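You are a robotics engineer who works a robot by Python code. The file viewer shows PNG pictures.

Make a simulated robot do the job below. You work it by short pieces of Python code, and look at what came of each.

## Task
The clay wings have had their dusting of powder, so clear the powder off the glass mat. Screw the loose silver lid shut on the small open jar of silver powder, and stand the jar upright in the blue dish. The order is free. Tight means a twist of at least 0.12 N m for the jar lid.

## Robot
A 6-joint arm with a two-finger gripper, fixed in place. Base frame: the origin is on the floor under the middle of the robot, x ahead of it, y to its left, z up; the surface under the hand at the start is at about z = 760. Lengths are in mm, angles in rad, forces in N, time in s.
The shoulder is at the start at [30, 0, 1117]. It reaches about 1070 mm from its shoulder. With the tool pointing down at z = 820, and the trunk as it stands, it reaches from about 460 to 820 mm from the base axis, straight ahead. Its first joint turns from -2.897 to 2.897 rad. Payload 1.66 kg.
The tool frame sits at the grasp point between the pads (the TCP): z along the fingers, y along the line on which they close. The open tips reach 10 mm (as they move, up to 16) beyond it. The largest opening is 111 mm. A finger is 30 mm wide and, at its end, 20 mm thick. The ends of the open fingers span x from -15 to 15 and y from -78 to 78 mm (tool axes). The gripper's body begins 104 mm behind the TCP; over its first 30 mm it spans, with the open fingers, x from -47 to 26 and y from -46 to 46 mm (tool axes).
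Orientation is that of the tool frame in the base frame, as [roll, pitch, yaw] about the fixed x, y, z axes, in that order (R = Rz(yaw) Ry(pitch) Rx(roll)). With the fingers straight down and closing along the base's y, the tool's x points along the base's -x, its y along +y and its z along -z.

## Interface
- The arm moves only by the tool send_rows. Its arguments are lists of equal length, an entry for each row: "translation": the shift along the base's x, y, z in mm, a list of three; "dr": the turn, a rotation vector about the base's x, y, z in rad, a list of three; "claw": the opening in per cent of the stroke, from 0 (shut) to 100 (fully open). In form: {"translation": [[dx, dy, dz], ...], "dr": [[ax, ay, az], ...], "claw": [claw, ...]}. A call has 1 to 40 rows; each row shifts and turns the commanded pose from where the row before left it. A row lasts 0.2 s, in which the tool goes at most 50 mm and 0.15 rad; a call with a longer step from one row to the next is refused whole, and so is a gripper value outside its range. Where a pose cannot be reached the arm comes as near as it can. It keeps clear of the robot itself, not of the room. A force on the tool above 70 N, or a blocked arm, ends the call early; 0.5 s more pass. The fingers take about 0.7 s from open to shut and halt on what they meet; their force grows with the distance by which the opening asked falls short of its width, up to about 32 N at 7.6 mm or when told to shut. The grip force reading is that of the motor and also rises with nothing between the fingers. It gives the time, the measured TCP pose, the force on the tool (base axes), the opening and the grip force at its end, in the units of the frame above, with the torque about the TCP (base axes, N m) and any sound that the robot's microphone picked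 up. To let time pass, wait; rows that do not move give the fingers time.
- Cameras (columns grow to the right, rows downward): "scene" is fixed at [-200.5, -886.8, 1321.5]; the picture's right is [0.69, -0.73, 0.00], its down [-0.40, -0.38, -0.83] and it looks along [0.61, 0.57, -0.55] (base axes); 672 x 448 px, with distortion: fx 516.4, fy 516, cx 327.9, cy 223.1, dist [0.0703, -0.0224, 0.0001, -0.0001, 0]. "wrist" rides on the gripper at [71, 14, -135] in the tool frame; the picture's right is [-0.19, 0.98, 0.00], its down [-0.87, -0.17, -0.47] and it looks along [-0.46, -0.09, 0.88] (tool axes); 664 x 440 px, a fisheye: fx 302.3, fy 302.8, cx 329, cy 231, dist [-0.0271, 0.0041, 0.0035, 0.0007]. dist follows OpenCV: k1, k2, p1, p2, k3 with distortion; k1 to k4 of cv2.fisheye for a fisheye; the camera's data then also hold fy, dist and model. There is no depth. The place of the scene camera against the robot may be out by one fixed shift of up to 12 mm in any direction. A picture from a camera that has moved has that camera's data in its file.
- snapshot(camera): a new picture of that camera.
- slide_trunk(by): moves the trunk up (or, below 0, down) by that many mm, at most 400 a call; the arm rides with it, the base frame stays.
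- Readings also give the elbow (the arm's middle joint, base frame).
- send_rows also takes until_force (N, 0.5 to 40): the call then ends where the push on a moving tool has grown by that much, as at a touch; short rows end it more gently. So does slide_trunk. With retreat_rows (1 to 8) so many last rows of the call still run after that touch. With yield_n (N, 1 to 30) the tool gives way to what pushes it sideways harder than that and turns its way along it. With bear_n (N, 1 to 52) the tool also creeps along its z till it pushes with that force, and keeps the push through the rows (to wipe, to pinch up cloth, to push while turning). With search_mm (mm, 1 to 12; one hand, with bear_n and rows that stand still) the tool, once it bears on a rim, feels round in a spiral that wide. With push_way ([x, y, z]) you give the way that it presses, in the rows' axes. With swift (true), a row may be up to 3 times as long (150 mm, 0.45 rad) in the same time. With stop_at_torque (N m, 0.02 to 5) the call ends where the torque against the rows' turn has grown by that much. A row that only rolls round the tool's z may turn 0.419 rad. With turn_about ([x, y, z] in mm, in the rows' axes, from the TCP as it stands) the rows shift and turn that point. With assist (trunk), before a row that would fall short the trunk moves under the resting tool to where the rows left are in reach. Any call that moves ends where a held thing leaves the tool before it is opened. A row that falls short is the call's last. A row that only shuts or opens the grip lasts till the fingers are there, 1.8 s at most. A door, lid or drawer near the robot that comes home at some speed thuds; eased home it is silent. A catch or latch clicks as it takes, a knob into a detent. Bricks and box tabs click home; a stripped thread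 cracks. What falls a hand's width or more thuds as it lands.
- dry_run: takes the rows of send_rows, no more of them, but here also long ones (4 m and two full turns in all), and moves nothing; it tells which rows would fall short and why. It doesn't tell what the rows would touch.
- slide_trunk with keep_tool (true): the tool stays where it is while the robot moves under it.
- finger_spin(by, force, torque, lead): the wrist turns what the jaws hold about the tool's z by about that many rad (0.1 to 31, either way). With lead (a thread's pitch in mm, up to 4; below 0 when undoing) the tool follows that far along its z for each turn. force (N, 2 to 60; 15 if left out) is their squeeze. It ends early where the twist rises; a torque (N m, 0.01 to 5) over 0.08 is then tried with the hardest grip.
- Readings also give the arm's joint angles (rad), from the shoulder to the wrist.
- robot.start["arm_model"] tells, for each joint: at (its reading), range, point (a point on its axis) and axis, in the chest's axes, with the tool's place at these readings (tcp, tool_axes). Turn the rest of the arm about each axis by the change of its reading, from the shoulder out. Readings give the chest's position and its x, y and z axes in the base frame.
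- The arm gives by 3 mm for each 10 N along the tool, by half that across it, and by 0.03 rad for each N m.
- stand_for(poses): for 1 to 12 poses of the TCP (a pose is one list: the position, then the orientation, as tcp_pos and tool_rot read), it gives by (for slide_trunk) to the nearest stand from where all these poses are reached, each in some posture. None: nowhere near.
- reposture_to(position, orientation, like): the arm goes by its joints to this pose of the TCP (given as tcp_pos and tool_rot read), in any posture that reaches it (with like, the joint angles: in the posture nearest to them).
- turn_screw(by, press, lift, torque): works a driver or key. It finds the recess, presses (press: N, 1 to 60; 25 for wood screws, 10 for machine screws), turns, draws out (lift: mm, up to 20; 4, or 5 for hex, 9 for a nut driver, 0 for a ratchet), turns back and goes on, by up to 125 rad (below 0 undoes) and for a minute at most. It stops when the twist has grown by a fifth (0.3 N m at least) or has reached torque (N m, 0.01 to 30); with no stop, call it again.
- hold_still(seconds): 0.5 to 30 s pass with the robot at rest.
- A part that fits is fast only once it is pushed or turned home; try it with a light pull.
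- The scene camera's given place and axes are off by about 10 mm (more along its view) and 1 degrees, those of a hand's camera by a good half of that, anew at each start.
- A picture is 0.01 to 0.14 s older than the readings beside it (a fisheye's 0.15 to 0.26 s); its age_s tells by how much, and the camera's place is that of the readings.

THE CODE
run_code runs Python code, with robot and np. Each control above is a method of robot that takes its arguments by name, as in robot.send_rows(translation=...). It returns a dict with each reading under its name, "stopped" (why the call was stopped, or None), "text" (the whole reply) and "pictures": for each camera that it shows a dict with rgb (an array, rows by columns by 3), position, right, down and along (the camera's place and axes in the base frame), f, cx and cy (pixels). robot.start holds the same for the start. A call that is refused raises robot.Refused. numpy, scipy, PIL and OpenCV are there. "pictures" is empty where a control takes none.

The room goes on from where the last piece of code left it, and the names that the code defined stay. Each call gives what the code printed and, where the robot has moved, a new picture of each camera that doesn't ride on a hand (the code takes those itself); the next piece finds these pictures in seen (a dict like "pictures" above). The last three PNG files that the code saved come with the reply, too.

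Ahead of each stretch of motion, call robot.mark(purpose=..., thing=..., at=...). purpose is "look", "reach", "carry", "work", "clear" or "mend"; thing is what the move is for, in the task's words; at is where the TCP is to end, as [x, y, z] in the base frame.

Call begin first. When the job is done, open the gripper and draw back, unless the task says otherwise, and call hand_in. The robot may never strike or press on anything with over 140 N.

Request:
begin()

```text
The code runs in /workdir/runs/start0.
time_s: 0.0
tcp_pos: [261.2, -317.9, 1079.2]
tool_rot: [3.141, -0.001, -3.141]
wrist_force: [0.3, 0.0, -0.8]
torque: [0.0, 0.02, 0.03]
opening: 110.9
gripper_force: 0.1
joint angles: [0.941, -0.031, 0.0, 2.061, 0.0, 1.571, -0.941]
elbow: [22.4, 9.3, 1490.4]
trunk travel left (down, up): [-115.0, 475.0]
chest position: [1.3, 0.7, 1116.9]
chest axes: [[1.0, 0.0002, 0.0], [-0.0002, 1.0, 0.0], [0.0, 0.0, 1.0]]
at 0 s; pictures: scene
```

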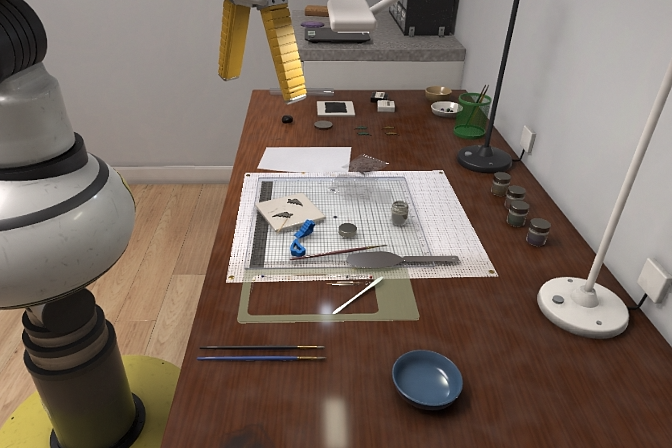

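```python
import cv2, json
from PIL import Image
print(robot.start.keys())
print(robot.start['arm_model'])
print(robot.start['text'])
s=robot.snapshot(camera='scene'); w=robot.snapshot(camera='wrist')
S0=s['pictures']['scene']; W0=w['pictures']['wrist']
for p in (S0,W0):
    print({k:v for k,v in p.items() if k!='rgb'})
Image.fromarray(S0['rgb']).resize((1344,896),Image.LANCZOS).save('s.png')
Image.fromarray(S0['rgb']).crop((220,140,510,340)).resize((1450,1000),Image.BICUBIC).save('sc.png')
Image.fromarray(W0['rgb']).resize((1328,880),Image.LANCZOS).save('w.png')
```

```text
dict_keys(['stopped', 'text', 'time_s', 'tcp_pos', 'tool_rot', 'wrist_force', 'torque', 'opening', 'gripper_force', 'joint angles', 'elbow', 'trunk travel left (down, up)', 'chest position', 'chest axes', 'pictures', 'arm_model'])
{'at': [0.94003, -0.03124, 0.0, 2.06141, -0.00017, 1.5708, -0.94021], 'range': [[-2.86234, 2.86234], [-0.90757, 1.46608], [0.0, 0.0], [0.48869, 2.9147], [-2.86234, 2.86234], [-2.00713, 2.00713], [-3.00197, 3.00197]], 'point': [[30.0, 0.0, -167.5], [30.0, 0.0, 0.0], [27.9, 2.8, 112.3], [23.1, 9.4, 374.2], [202.9, -236.7, 211.4], [261.9, -317.5, 211.4], [261.9, -317.5, 146.4]], 'axis': [[0.0, 0.0, -1.0], [0.0, 0.0, 0.0], [0.0, 0.0, 0.0], [0.0, 0.0, 0.0], [0.5898, -0.8076, 0.0], [0.8076, 0.5898, -0.0001], [-0.0001, -0.0001, -1.0]], 'slides': [False, False, False, False, False, False, False], 'tcp': [261.9, -317.5, -38.5], 'tool_axes': [[-1.0, -0.0001, 0.0001], [-0.0001, 1.0, -0.0001], [-0.0001, -0.0001, -1.0]]}
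time_s: 0.0
tcp_pos: [261.2, -317.9, 1079.2]
tool_rot: [3.141, -0.001, -3.141]
wrist_force: [0.3, 0.0, -0.8]
torque: [0.0, 0.02, 0.03]
opening: 110.9
gripper_force: 0.1
joint angles: [0.941, -0.031, 0.0, 2.061, 0.0, 1.571, -0.941]
elbow: [22.4, 9.3, 1490.4]
trunk travel left (down, up): [-115.0, 475.0]
chest position: [1.3, 0.7, 1116.9]
chest axes: [[1.0, 0.0002, 0.0], [-0.0002, 1.0, 0.0], [0.0, 0.0, 1.0]]
{'position': array([-200.5, -886.8, 1321.5]), 'right': array([ 0.6851, -0.7284,  0.    ]), 'down': array([-0.4023, -0.3784, -0.8337]), 'along': array([ 0.6073,  0.5711, -0.5523]), 'f': 516.4, 'cx': 327.9, 'cy': 223.1, 'fy': 516.0, 'dist': array([ 0.0703, -0.0224,  0.0001, -0.0001,  0.    ]), 'model': 'radial', 'age_s': 0.081}
{'position': array([ 189.4, -304.2, 1214.1]), 'right': array([ 1.900e-01,  9.818e-01, -6.000e-04]), 'down': array([ 0.8656, -0.1672,  0.4721]), 'along': array([ 0.4634, -0.0902, -0.8816]), 'f': 302.3, 'cx': 329.0, 'cy': 231.0, 'fy': 302.8, 'dist': array([-0.0271,  0.0041,  0.0035,  0.0007]), 'model': 'fisheye', 'age_s': 0.211}
at 0 s; pictures: s.png, sc.png, w.png
```

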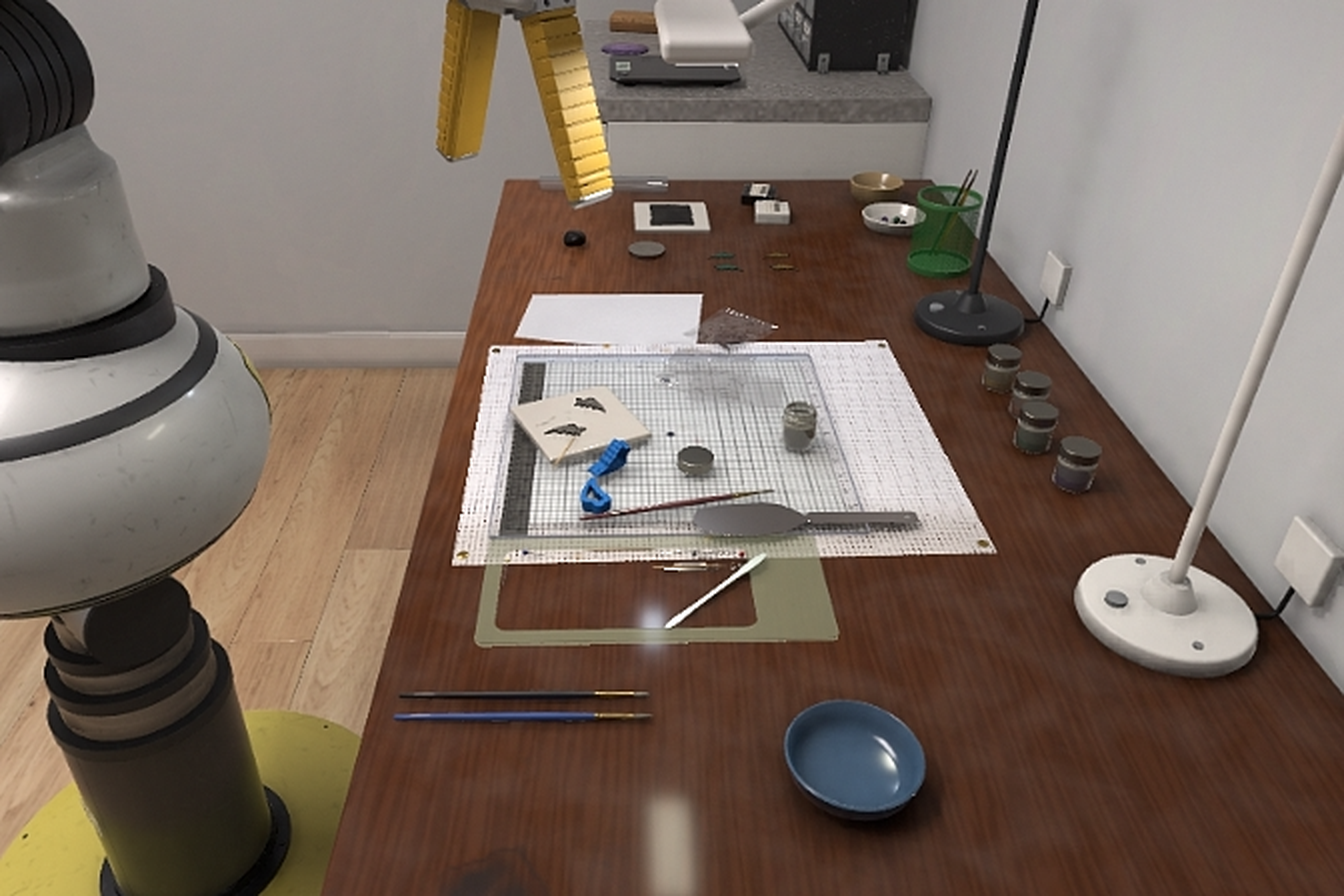

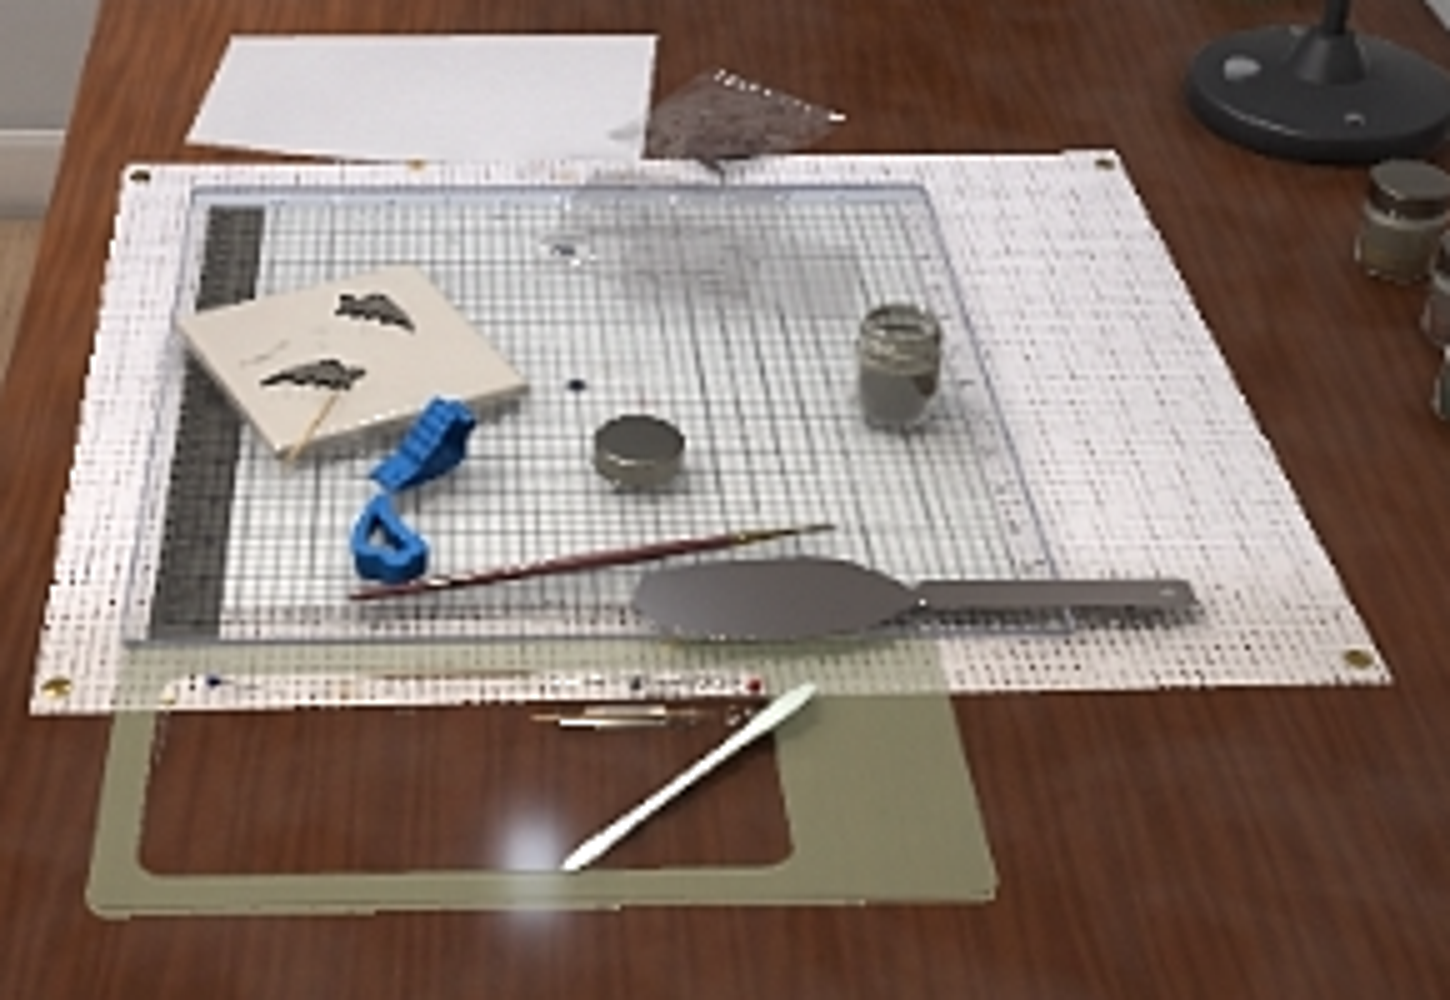

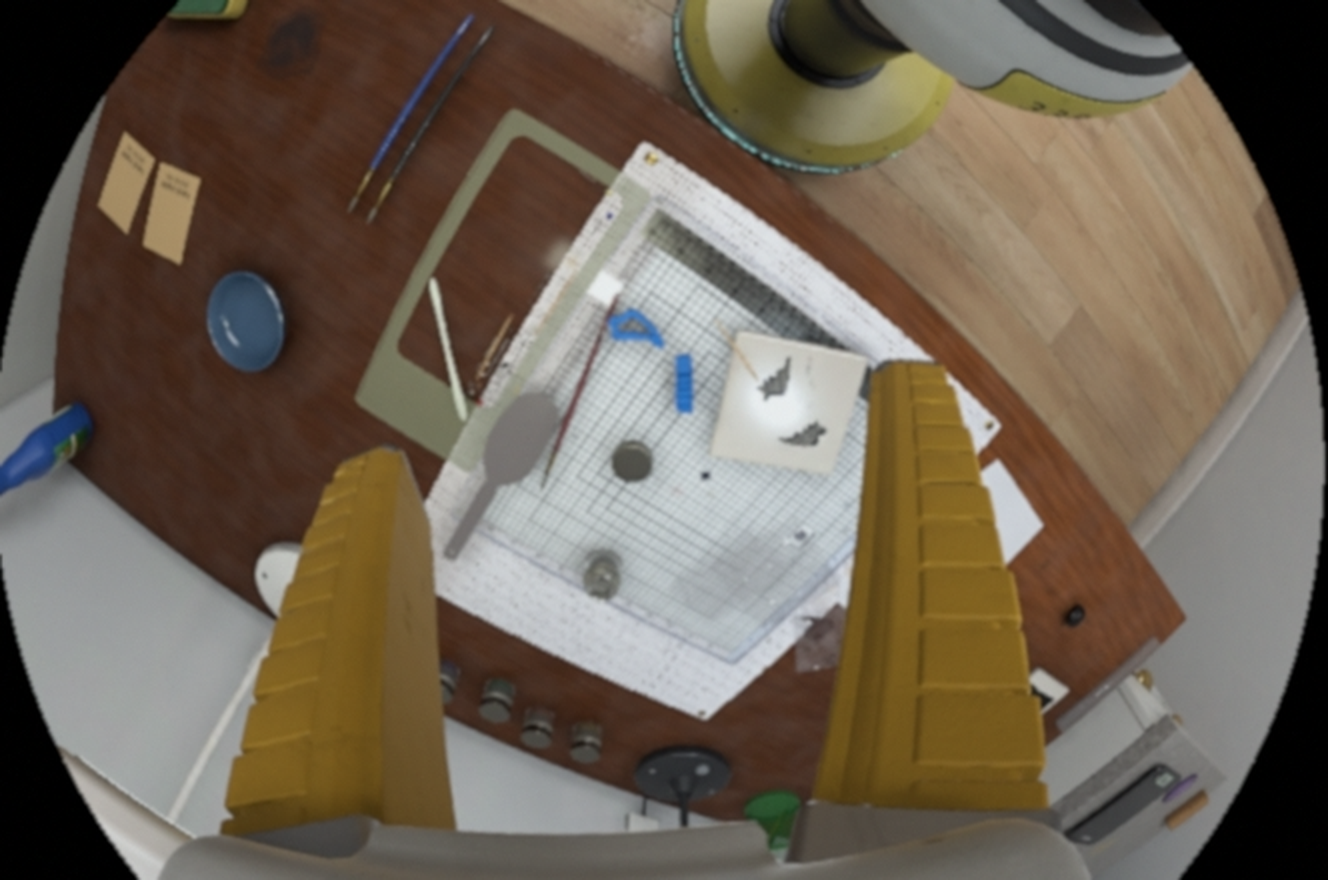

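```python
from scipy.spatial.transform import Rotation as Rot
def ray(p,u,v):
    K=np.array([[p['f'],0,p['cx']],[0,p['fy'],p['cy']],[0,0,1.]])
    pt=np.array([[[u,v]]],float)
    if p['model']=='fisheye': n=cv2.fisheye.undistortPoints(pt,K,np.array(p['dist'],float))[0,0]
    else: n=cv2.undistortPoints(pt,K,np.array(p['dist'],float))[0,0]
    d=n[0]*p['right']+n[1]*p['down']+p['along']
    return d/np.linalg.norm(d)
def onz(p,u,v,z):
    d=ray(p,u,v); return p['position']+d*(z-p['position'][2])/d[2]
def proj(p,X):
    X=np.atleast_2d(np.array(X,float))-p['position']
    c=np.stack([X@p['right'],X@p['down'],X@p['along']],1)
    K=np.array([[p['f'],0,p['cx']],[0,p['fy'],p['cy']],[0,0,1.]])
    if p['model']=='fisheye': uv=cv2.fisheye.projectPoints(c[None],np.zeros(3),np.zeros(3),K,np.array(p['dist'],float))[0][0]
    else: uv=cv2.projectPoints(c,np.zeros(3),np.zeros(3),K,np.array(p['dist'],float))[0][:,0]
    return uv
def tri(*obs):
    A=np.zeros((3,3));b=np.zeros(3)
    for p,u,v in obs:
        d=ray(p,u,v);M=np.eye(3)-np.outer(d,d);A+=M;b+=M@p['position']
    X=np.linalg.solve(A,b)
    return X,[np.linalg.norm(np.cross(X-p['position'],ray(p,u,v))) for p,u,v in obs]
def crop(p,box,sc,name,grid=10,pts=None):
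    from PIL import ImageDraw
    im=Image.fromarray(p['rgb']).crop(box); im=im.resize((im.width*sc,im.height*sc),Image.BICUBIC)
    d=ImageDraw.Draw(im)
    for x in range((box[0]//grid+1)*grid,box[2],grid):
        X=(x-box[0]+.5)*sc; d.line([(X,0),(X,8)],fill='red'); d.text((X+2,8),str(x),fill='red')
    for y in range((box[1]//grid+1)*grid,box[3],grid):
        Y=(y-box[1]+.5)*sc; d.line([(0,Y),(8,Y)],fill='red'); d.text((10,Y-5),str(y),fill='red')
    if pts is not None:
        for u,v in pts:
            X=(u-box[0]+.5)*sc;Y=(v-box[1]+.5)*sc; d.ellipse([X-1.2,Y-1.2,X+1.2,Y+1.2],fill='red')
    im.save(name)
crop(S0,(325,190,425,250),13,'a.png')
crop(W0,(275,205,375,315),10,'b.png')
crop(W0,(320,235,450,350),9,'c.png')
print('lid',tri((S0,347.5,227.5),(W0,315.7,231)))
print('jar',tri((S0,399.6,204.5),(W0,300,290)))
print('dish',tri((S0,427,378),(W0,122.5,160.5)))
print('bead',tri((S0,334.8,216.5),(W0,352.5,237.5)))
print('pin',tri((S0,230.7,277.3),(W0,325,79)))
print('pin',tri((S0,440.5,172),(W0,350.5,356.5)))
print('pin',tri((S0,247.3,174.8),(W0,494.5,212.5)))
```

```text
lid (array([ 408.32834495, -367.81807786,  784.17047847]), [np.float64(2.9348284481711007), np.float64(2.934828448171021)])
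jar (array([ 501.20158088, -414.86757014,  812.48809718]), [np.float64(2.0100087520628347), np.float64(2.0100087520630994)])
dish (array([ 211.78276323, -672.72868622,  786.29415101]), [np.float64(0.7872149777114947), np.float64(0.7872149777113425)])
bead (array([ 437.30025991, -311.01975543,  770.92790453]), [np.float64(4.556839382533138), np.float64(4.556839382533138)])
pin (array([ 180.46735994, -307.73921109,  766.05203496]), [np.float64(2.120805680339265), np.float64(2.1208056803392425)])
pin (array([ 738.28051625, -360.05298473,  775.86551172]), [np.float64(7.878029983276895), np.float64(7.87802998327688)])
pin (array([439.36041033, -42.19753547, 763.85809317]), [np.float64(6.898223783740714), np.float64(6.898223783740638)])
at 0 s; pictures: a.png, b.png, c.png
```

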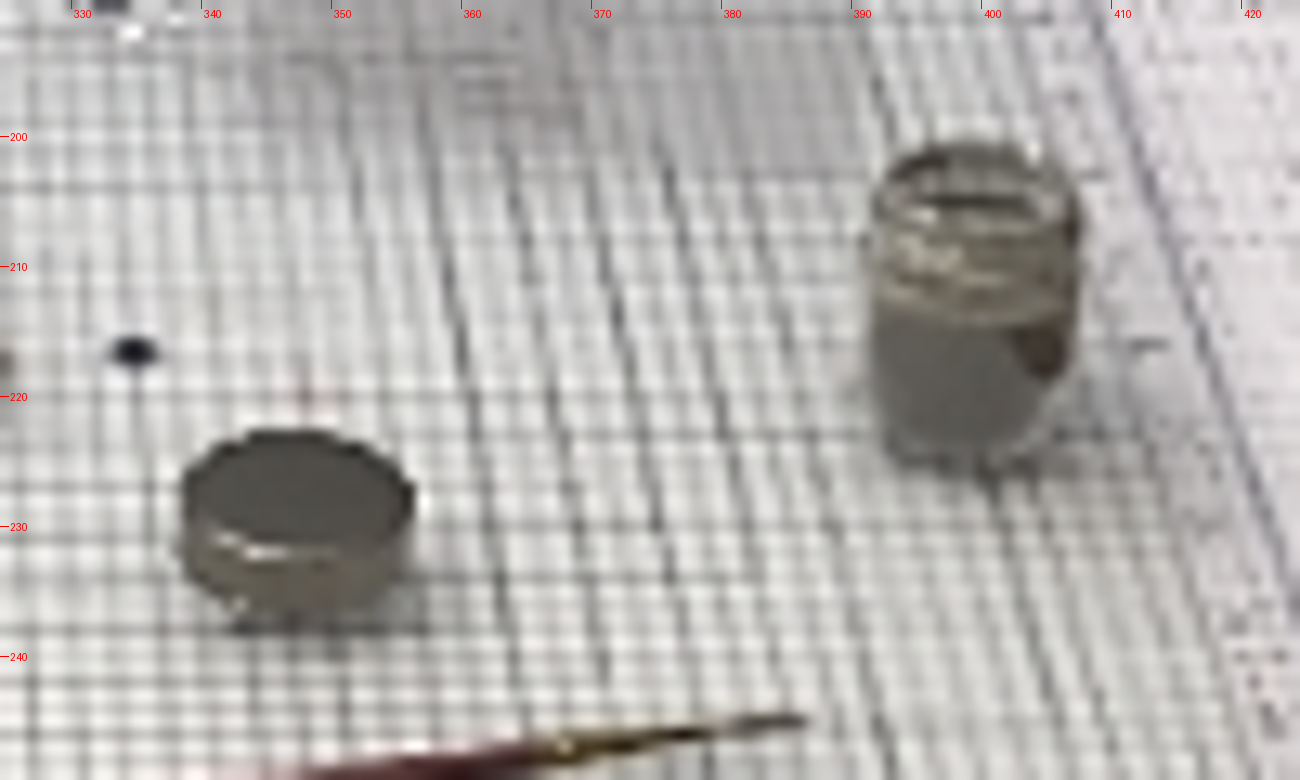

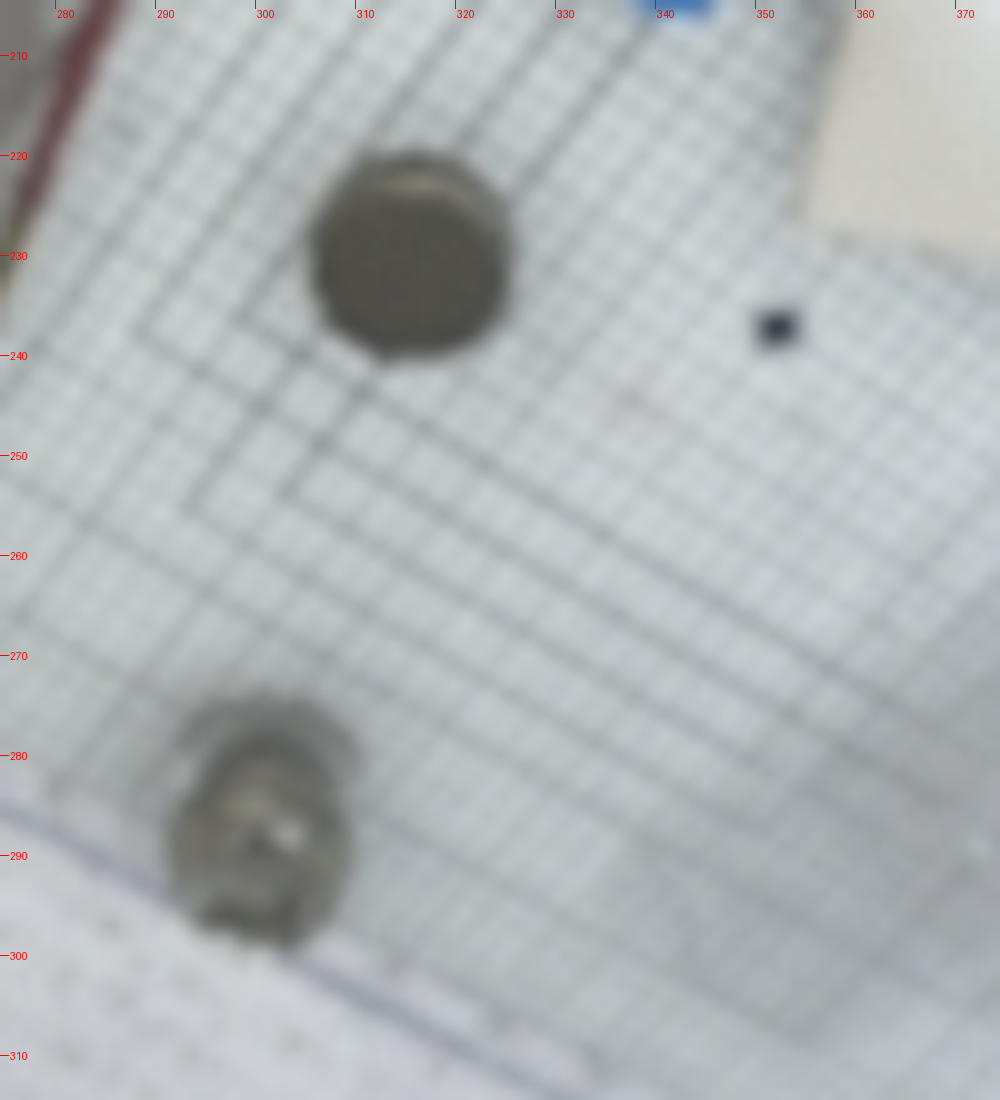

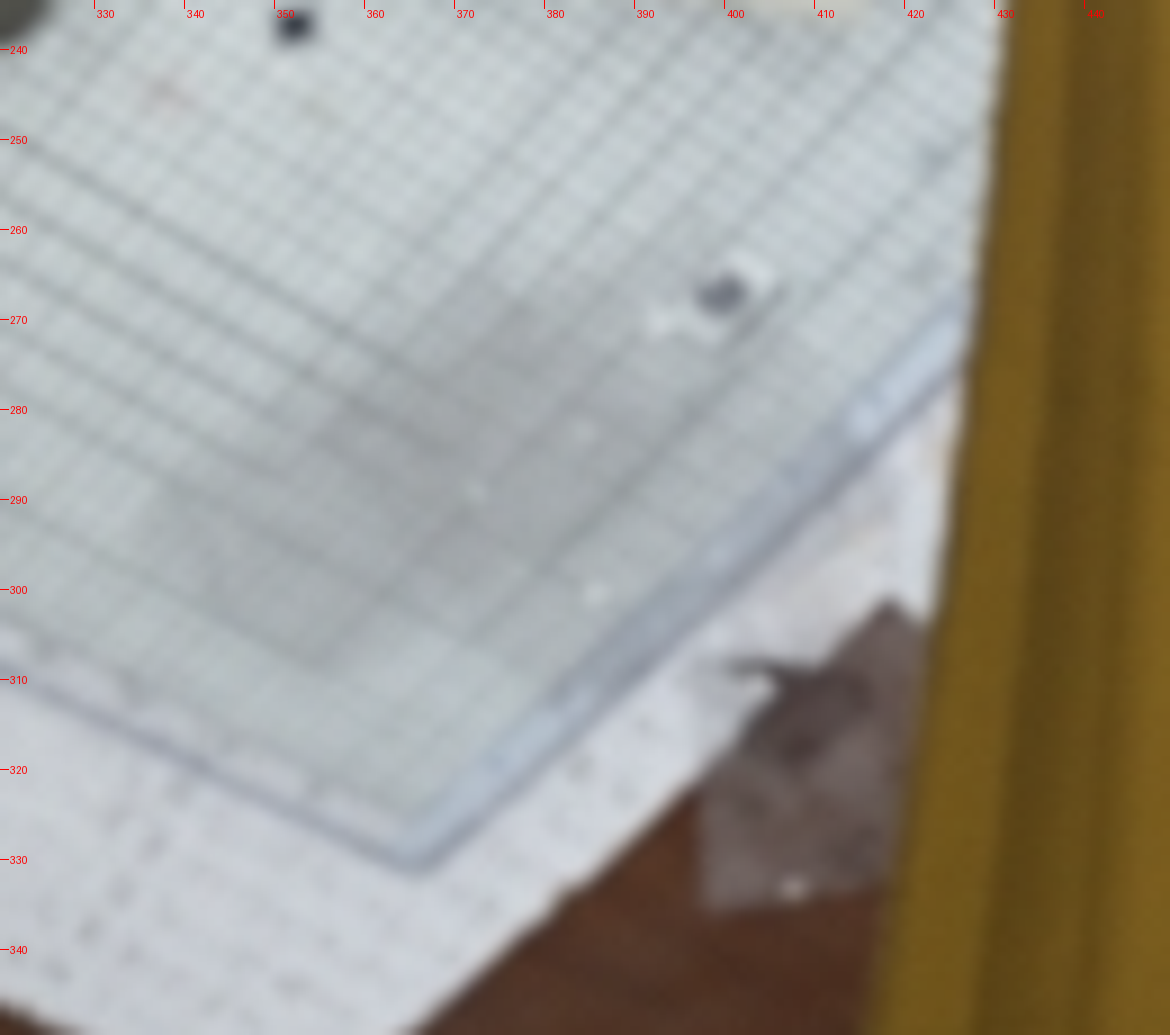

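```python
crop(S0,(280,0,480,90),7,'a.png')
print('white base',tri((S0,583,297),(W0,146,290)), onz(S0,583,300,780))
print('black base',tri((S0,484,155),(W0,341,386)))
for u,v in [(352,20),(330,30),(375,30),(372,10),(392,0)]:
    d=ray(S0,u,v)
    print(u,v)
    for t in (400,500,600,700,800,900,1000,1100,1300):
        X=S0['position']+d*t
        print('   ',t,X.round(),proj(W0,X).round())
for u,v in [(590,285),(625,190),(668,80)]:
    print(u,v,ray(S0,u,v))
# pole as intersection of two planes
n1=np.cross(ray(S0,590,285),ray(S0,668,80)); n2=np.cross(ray(W0,132,316),ray(W0,87,408))
dd=np.cross(n1,n2);dd/=np.linalg.norm(dd);dd*=np.sign(dd[2]);print('pole dir',dd)
P=np.linalg.solve(np.array([n1,n2,[0,0,1]]),[n1@S0['position'],n2@W0['position'],800]);print(P)
crop(W0,(0,240,332,440),4,'b.png',grid=20)
crop(W0,(332,240,664,440),4,'c.png',grid=20)
```

```text
white base (array([ 480.65265037, -757.84741076,  797.31387638]), [np.float64(6.591144737926783), np.float64(6.591144737926861)]) [ 506.99900419 -757.02496936  780.        ]
black base (array([ 848.90865681, -400.99655408,  788.74403046]), [np.float64(3.939273047152213), np.float64(3.9392730471520974)])
352 20
    400 [  96. -632. 1237.] [[778. 252.]]
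    500 [ 170. -568. 1216.] [[-138.  281.]]
    600 [ 244. -504. 1194.] [[-26. 368.]]
    700 [ 318. -441. 1173.] [[130. 441.]]
    800 [ 392. -377. 1152.] [[280. 466.]]
    900 [ 466. -313. 1131.] [[379. 463.]]
    1000 [ 540. -249. 1110.] [[438. 453.]]
    1100 [ 614. -185. 1089.] [[474. 444.]]
    1300 [ 762.  -58. 1046.] [[515. 431.]]
330 30
    400 [  84. -621. 1230.] [[776. 272.]]
    500 [ 155. -555. 1208.] [[-141.  248.]]
    600 [ 227. -488. 1185.] [[-30. 333.]]
    700 [ 298. -422. 1162.] [[138. 411.]]
    800 [ 369. -355. 1139.] [[303. 439.]]
    900 [ 440. -289. 1116.] [[405. 435.]]
    1000 [ 511. -223. 1094.] [[462. 427.]]
    1100 [ 583. -156. 1071.] [[496. 419.]]
    1300 [ 725.  -23. 1025.] [[533. 408.]]
375 30
    400 [ 105. -646. 1231.] [[793. 241.]]
    500 [ 182. -585. 1208.] [[-118.  291.]]
    600 [ 258. -525. 1185.] [[-11. 369.]]
    700 [ 335. -465. 1162.] [[126. 432.]]
    800 [ 411. -404. 1140.] [[256. 458.]]
    900 [ 488. -344. 1117.] [[347. 460.]]
    1000 [ 564. -284. 1094.] [[406. 454.]]
    1100 [ 641. -223. 1071.] [[444. 447.]]
    1300 [ 793. -103. 1026.] [[488. 435.]]
372 10
    400 [ 106. -642. 1243.] [[780. 234.]]
    500 [ 182. -580. 1224.] [[-136.  307.]]
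    600 [ 259. -519. 1204.] [[-24. 394.]]
    700 [ 335. -458. 1185.] [[123. 463.]]
    800 [ 412. -396. 1165.] [[262. 487.]]
    900 [ 488. -335. 1145.] [[358. 485.]]
    1000 [ 565. -274. 1126.] [[418. 475.]]
    1100 [ 642. -213. 1106.] [[456. 465.]]
    1300 [ 795.  -90. 1067.] [[500. 451.]]
392 0
    400 [ 115. -652. 1250.] [[780. 218.]]
    500 [ 194. -593. 1232.] [[-133.  330.]]
    600 [ 273. -534. 1214.] [[-22. 416.]]
    700 [ 352. -475. 1196.] [[117. 480.]]
    800 [ 430. -416. 1178.] [[246. 504.]]
    900 [ 509. -358. 1160.] [[338. 503.]]
    1000 [ 588. -299. 1142.] [[398. 494.]]
    1100 [ 667. -240. 1124.] [[437. 484.]]
    1300 [ 825. -122. 1088.] [[483. 469.]]
590 285 [ 0.80241024  0.14492639 -0.57890772]
625 190 [ 0.88621583  0.16011718 -0.43472288]
668 80 [ 0.94808759  0.16974229 -0.2689191 ]
pole dir [0.06100461 0.00726382 0.99811105]
[ 484.27411971 -763.02138478  800.        ]
at 0 s; pictures: a.png, b.png, c.png
```

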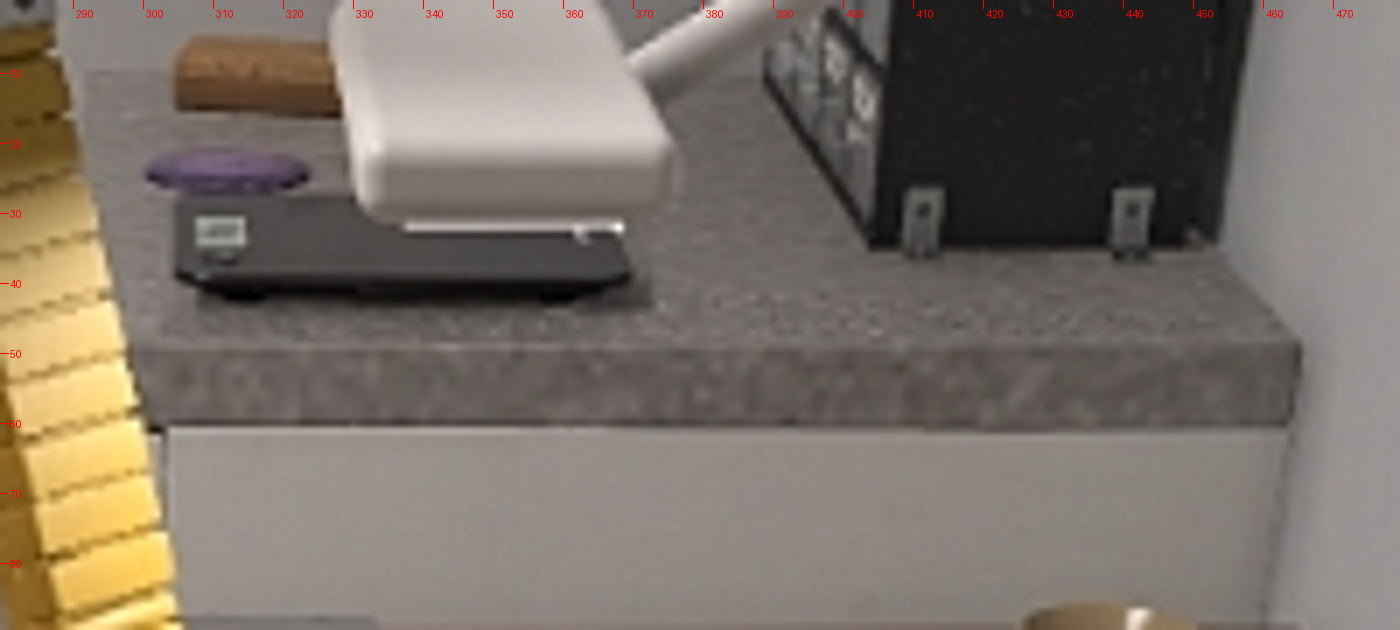

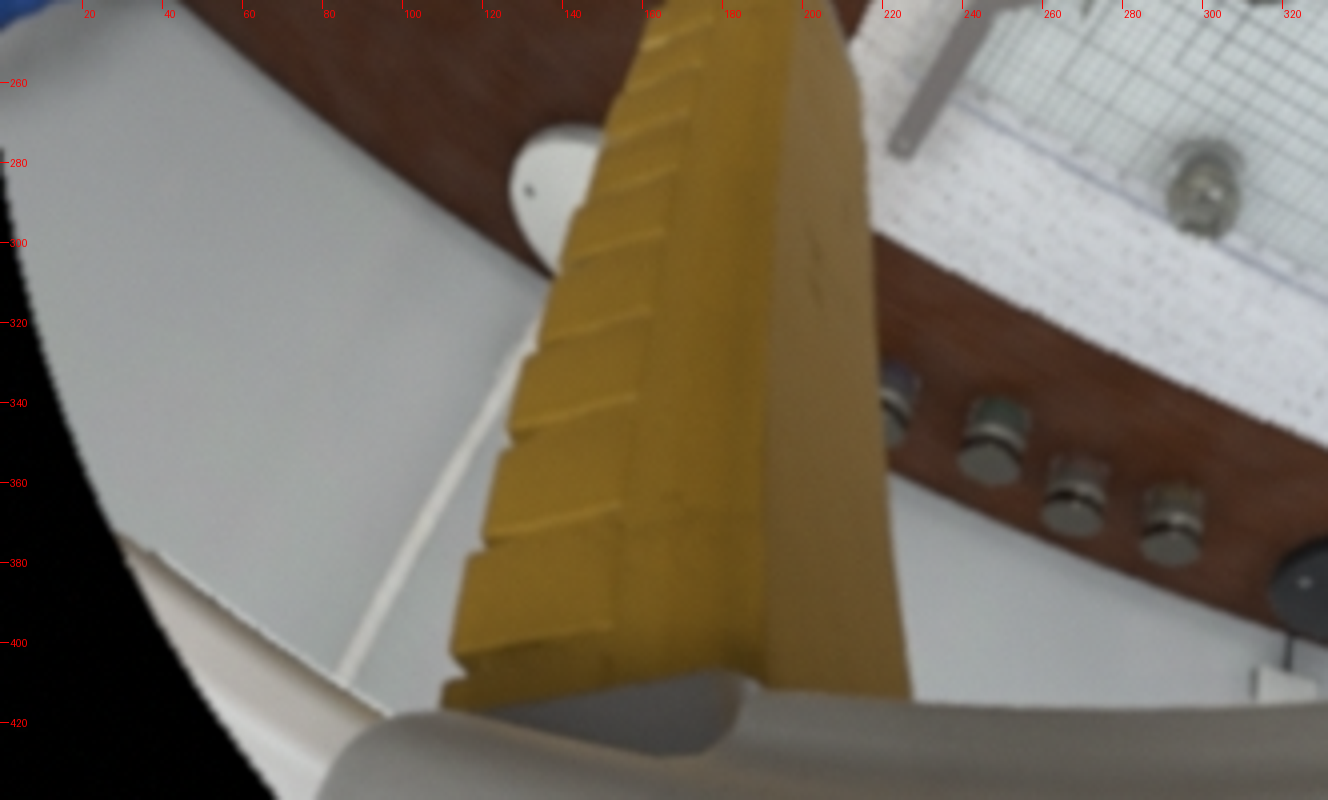

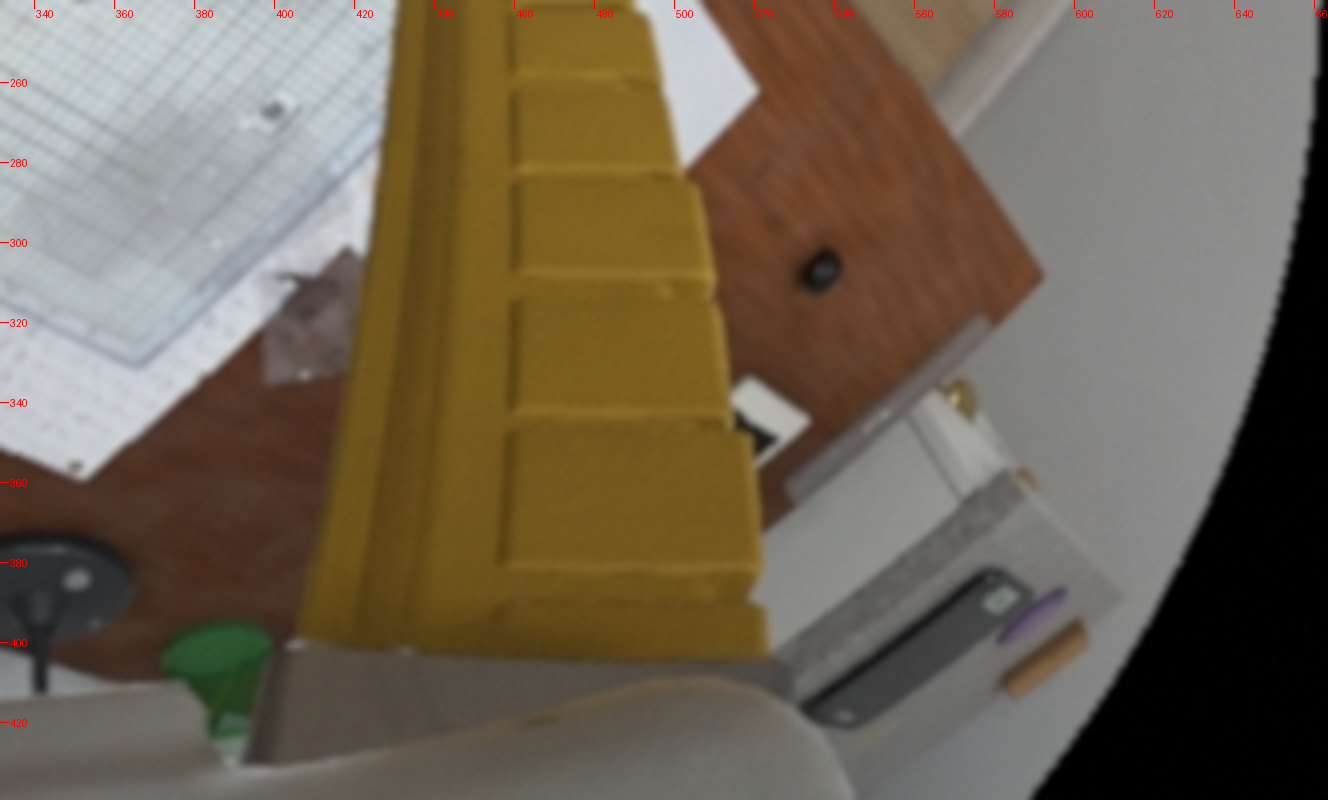

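```python
A_=np.array([0.7284,0.6851,0]);B_=np.array([0.6851,-0.7284,0])
def ab(X): X=np.array(X,float); return np.array([X@A_,X@B_,X[2]]).round(1)
def xyz(a,b,z): return a*A_+b*B_+np.array([0,0,z])
def onb(p,u,v,b):
    d=ray(p,u,v);return p['position']+d*(b-p['position']@B_)/(d@B_)
print(ab(S0['position']),ab(W0['position']))
for uv in [(28,372),(38,377),(60,394),(95,418),(45,400),(80,425),(60,425),(70,439),(78,439)]:
    print(uv,ab(onb(W0,*uv,513)))
for z in (1180,1190,1200):
    print(z,[ab(onz(S0,*uv,z)) for uv in [(331,30),(374,29),(337,32),(368,32)]])
for z in (1200,1210,1220):
    print(z,[ab(onz(S0,*uv,z)) for uv in [(331,20),(375,19),(327,0),(364,0),(371,11)]])
crop(W0,(0,350,130,440),10,'b.png',grid=10)
print(ab([484,-763,800]),ab([849,-401,800]),ab([405,-367,780]),ab([500,-415,808]),ab([212,-673,780]),ab(robot.start['tcp_pos']))
```

```text
[-753.6  508.6 1321.5] [ -70.4  351.3 1214.1]
(28, 372) [-131.2  513.  1178.2]
(38, 377) [-125.3  513.  1176.9]
(60, 394) [-111.  513. 1177.]
(95, 418) [ -90.1  513.  1177.4]
(45, 400) [-116.1  513.  1184.8]
(80, 425) [ -95.2  513.  1185.2]
(60, 425) [-103.8  513.  1191.2]
(70, 439) [ -96.6  513.  1194.6]
(78, 439) [ -93.2  513.  1192.3]
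1180 [array([-149.2,  512.1, 1180. ]), array([-145.1,  560.4, 1180. ]), array([-158.2,  518.7, 1180. ]), array([-158.5,  552.8, 1180. ])]
1190 [array([-192. ,  511.8, 1190. ]), array([-188.1,  556.7, 1190. ]), array([-200.3,  518. , 1190. ]), array([-200.5,  549.7, 1190. ])]
1200 [array([-234.7,  511.6, 1200. ]), array([-231.1,  553.1, 1200. ]), array([-242.3,  517.2, 1200. ]), array([-242.6,  546.6, 1200. ])]
1200 [array([-193.2,  511.8, 1200. ]), array([-189.2,  557.1, 1200. ]), array([ -90.9,  507.6, 1200. ]), array([ -91.3,  551.4, 1200. ]), array([-151.3,  555.6, 1200. ])]
1210 [array([-239.4,  511.5, 1210. ]), array([-235.7,  553.1, 1210. ]), array([-145.4,  507.7, 1210. ]), array([-145.8,  547.9, 1210. ]), array([-200.8,  551.7, 1210. ])]
1220 [array([-285.5,  511.3, 1220. ]), array([-282.1,  549.1, 1220. ]), array([-200. ,  507.7, 1220. ]), array([-200.3,  544.4, 1220. ]), array([-250.4,  547.9, 1220. ])]
[-170.2  887.4  800. ] [343.7 873.7 800. ] [ 43.6 544.8 780. ] [ 79.9 644.8 808. ] [-306.7  635.5  780. ] [ -27.5  410.5 1079.2]
at 0 s; pictures: b.png
```

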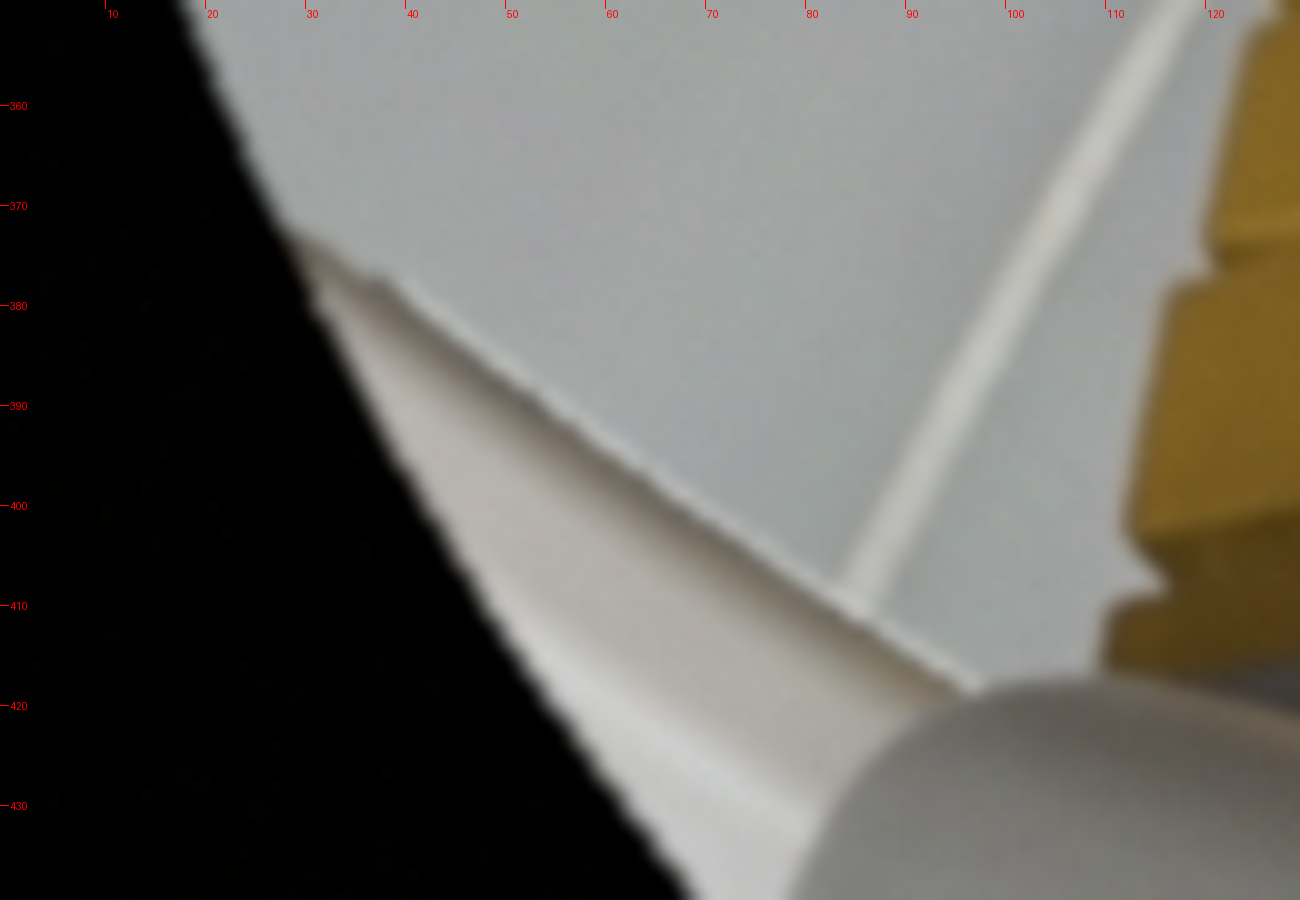

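```python
# other light, from its two reflections
def refl(p,u,v,z):
    X=onz(p,u,v,z);d=ray(p,u,v)*[1,1,-1];return X,d
L=[refl(S0,326,310,762),refl(W0,392,203,775)]
for X,d in L+[refl(W0,302,144,767),refl(W0,279,128,762),refl(S0,335,425,762)]:
    print([ab(X+d*(z-X[2])/d[2]) for z in (1100,1177,1250,1350)])
state=robot.start
def Rof(r): return Rot.from_euler('xyz',r['tool_rot'])
def Rdown(yaw): return Rot.from_euler('z',yaw)*Rot.from_matrix(np.diag([-1.,1,-1]))
from scipy.interpolate import CubicSpline
def rows(way,R1,claw0,claw1,n,ease=True,st=None):
    st=st or state
    P=np.vstack([st['tcp_pos']]+[np.array(w,float) for w in way])
    s=np.r_[0,np.cumsum(np.linalg.norm(np.diff(P,axis=0),axis=1)+1e-6)];s/=s[-1]
    cs=CubicSpline(s,P,bc_type='natural')
    t=np.linspace(0,1,n+1)
    if ease: t=0.35*t+0.65*(3*t**2-2*t**3)
    rv=(R1*Rof(st).inv()).as_rotvec() if R1 is not None else np.zeros(3)
    return dict(translation=np.diff(cs(t),axis=0).tolist(),dr=(np.diff(t)[:,None]*rv).tolist(),claw=(claw0+(claw1-claw0)*t[1:]).clip(0,100).tolist())
def go(r,**k):
    global state
    state=robot.send_rows(**r,**k);print(state['text']);return state
r=rows([xyz(40,430,930),xyz(48,480,868),xyz(44,545,815)],Rdown(np.radians(85)),100,48,20)
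print(robot.dry_run(**r)['text'])
print(robot.stand_for(poses=[list(xyz(*p))+list(Rdown(0).as_euler('xyz')) for p in [(44,545,783),(80,645,840),(-60,460,850),(-307,635,830)]])['text'])
```

```text
[array([ 206.6,  503.9, 1100. ]), array([ 289. ,  503.5, 1177. ]), array([ 367.1,  503.1, 1250. ]), array([ 474.1,  502.6, 1350. ])]
[array([ 259. ,  509.4, 1100. ]), array([ 292.2,  525.3, 1177. ]), array([ 323.7,  540.4, 1250. ]), array([ 366.8,  561.1, 1350. ])]
[array([ -34.1,  523. , 1100. ]), array([ -30.5,  539.9, 1177. ]), array([ -27.2,  556. , 1250. ]), array([ -22.5,  578. , 1350. ])]
[array([-108.7,  523.3, 1100. ]), array([-112.5,  540.1, 1177. ]), array([-116. ,  555.9, 1250. ]), array([-120.9,  577.7, 1350. ])]
[array([-118.1,  522.6, 1100. ]), array([ -63.6,  523.8, 1177. ]), array([ -11.9,  525. , 1250. ]), array([  58.9,  526.5, 1350. ])]
every row is in reach
by: 0.0
at 0 s; pictures: scene
```

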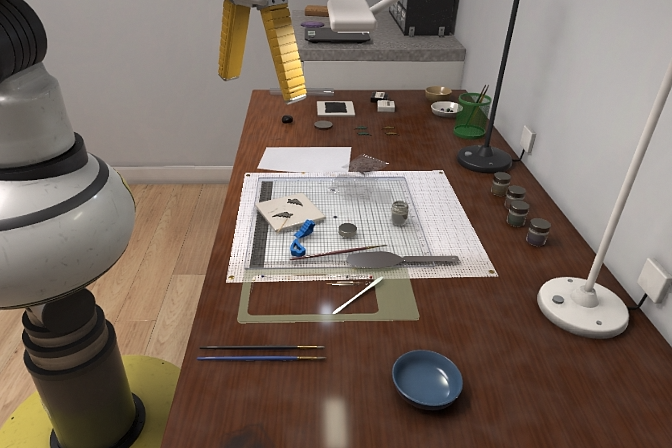

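```python
robot.mark(purpose='reach',thing='loose silver lid',at=[405,-367,785])
r=rows([xyz(42,408,1000),xyz(72,448,900)],Rdown(np.radians(50)),100,70,10)
print(robot.dry_run(**r)['text'])
go(r)
W1=robot.snapshot(camera='wrist')['pictures']['wrist'];st1=state
Image.fromarray(W1['rgb']).resize((1328,880),Image.LANCZOS).save('w.png')
```

```text
every row is in reach
time_s: 2.8
tcp_pos: [360.0, -275.7, 896.8]
tool_rot: [-3.14, 0.0, -2.265]
wrist_force: [0.2, 0.0, -0.7]
torque: [-0.02, -0.01, 0.0]
opening: 76.9
gripper_force: 1.3
joint angles: [0.696, 0.463, 0.0, 2.651, 0.0, 1.569, -1.573]
elbow: [157.5, -110.0, 1452.0]
joints allow a turn about the tool's z of: [4.538, -1.396]
trunk travel left (down, up): [-115.0, 475.0]
chest position: [1.4, 0.7, 1116.9]
chest axes: [[1.0, 0.0, -0.0001], [0.0, 1.0, 0.0], [0.0001, 0.0, 1.0]]
at 3 s; pictures: scene, w.png
```

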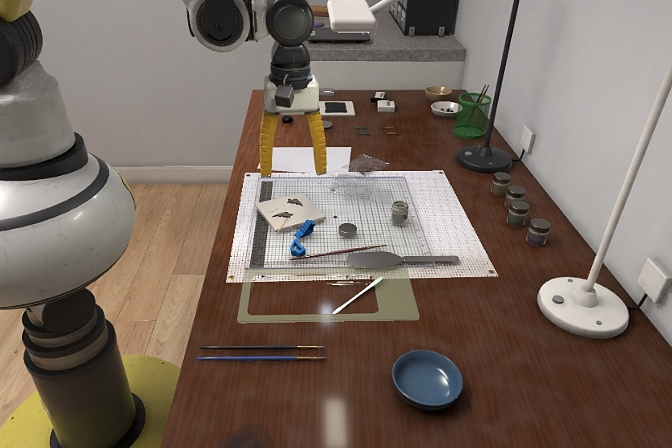

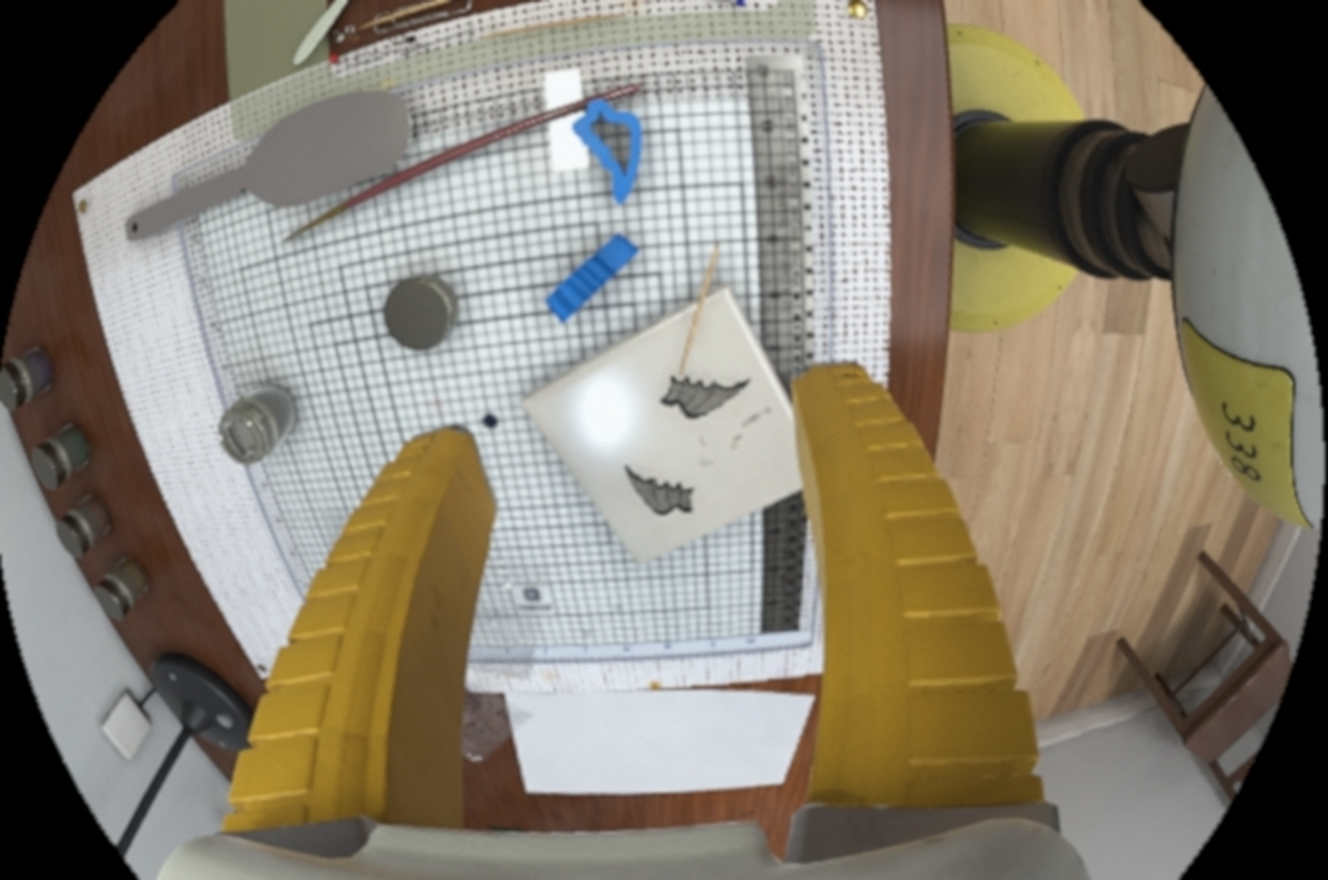

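```python
S1=seen['scene']
crop(W1,(100,125,260,245),8,'a.png')
print('lid',tri((W1,207,158),(W0,315.3,232)))
print('jar',tri((W1,121.5,217.5),(W0,299.7,291)))
print('bead',tri((W1,244.6,210.2),(W0,352.2,237.2)))
print('pin',tri((W1,428,4),(W0,325,79)))
print('pin',tri((W1,131,333.5),(W0,350.5,356.5)))
def rect(p,z,ar=(-100,260),br=(330,720),res=0.4):
    aa,bb=np.meshgrid(np.arange(ar[1],ar[0],-res),np.arange(br[0],br[1],res),indexing='ij')
    X=aa[...,None]*A_+bb[...,None]*B_+[0,0,z]
    uv=proj(p,X.reshape(-1,3)).reshape(*aa.shape,2).astype(np.float32)
    return cv2.remap(p['rgb'],uv[...,0],uv[...,1],cv2.INTER_CUBIC)
Image.fromarray(np.hstack([rect(W0,767,res=.5),rect(W1,767,res=.5)])).save('b.png')
crop(S1,(170,0,390,190),5,'c.png',grid=20,pts=proj(S1,[state['tcp_pos'],np.array(state['tcp_pos'])+[0,0,250]]))
```

```text
lid (array([ 475.64364378, -389.31458516,  664.69251398]), [np.float64(0.7755990817253623), np.float64(0.7755990817254089)])
jar (array([ 504.79955035, -412.69720662,  818.05490422]), [np.float64(4.153600067772381), np.float64(4.153600067772318)])
bead (array([ 439.44182882, -312.24036283,  780.91440721]), [np.float64(3.399212626666495), np.float64(3.3992126266664706)])
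pin (array([ 182.28764915, -307.23709002,  751.512802  ]), [np.float64(1.8475119865711074), np.float64(1.847511986571009)])
pin (array([ 751.33449925, -360.85355714,  775.30303995]), [np.float64(1.82231338208791), np.float64(1.8223133820879192)])
at 3 s; pictures: a.png, b.png, c.png
```

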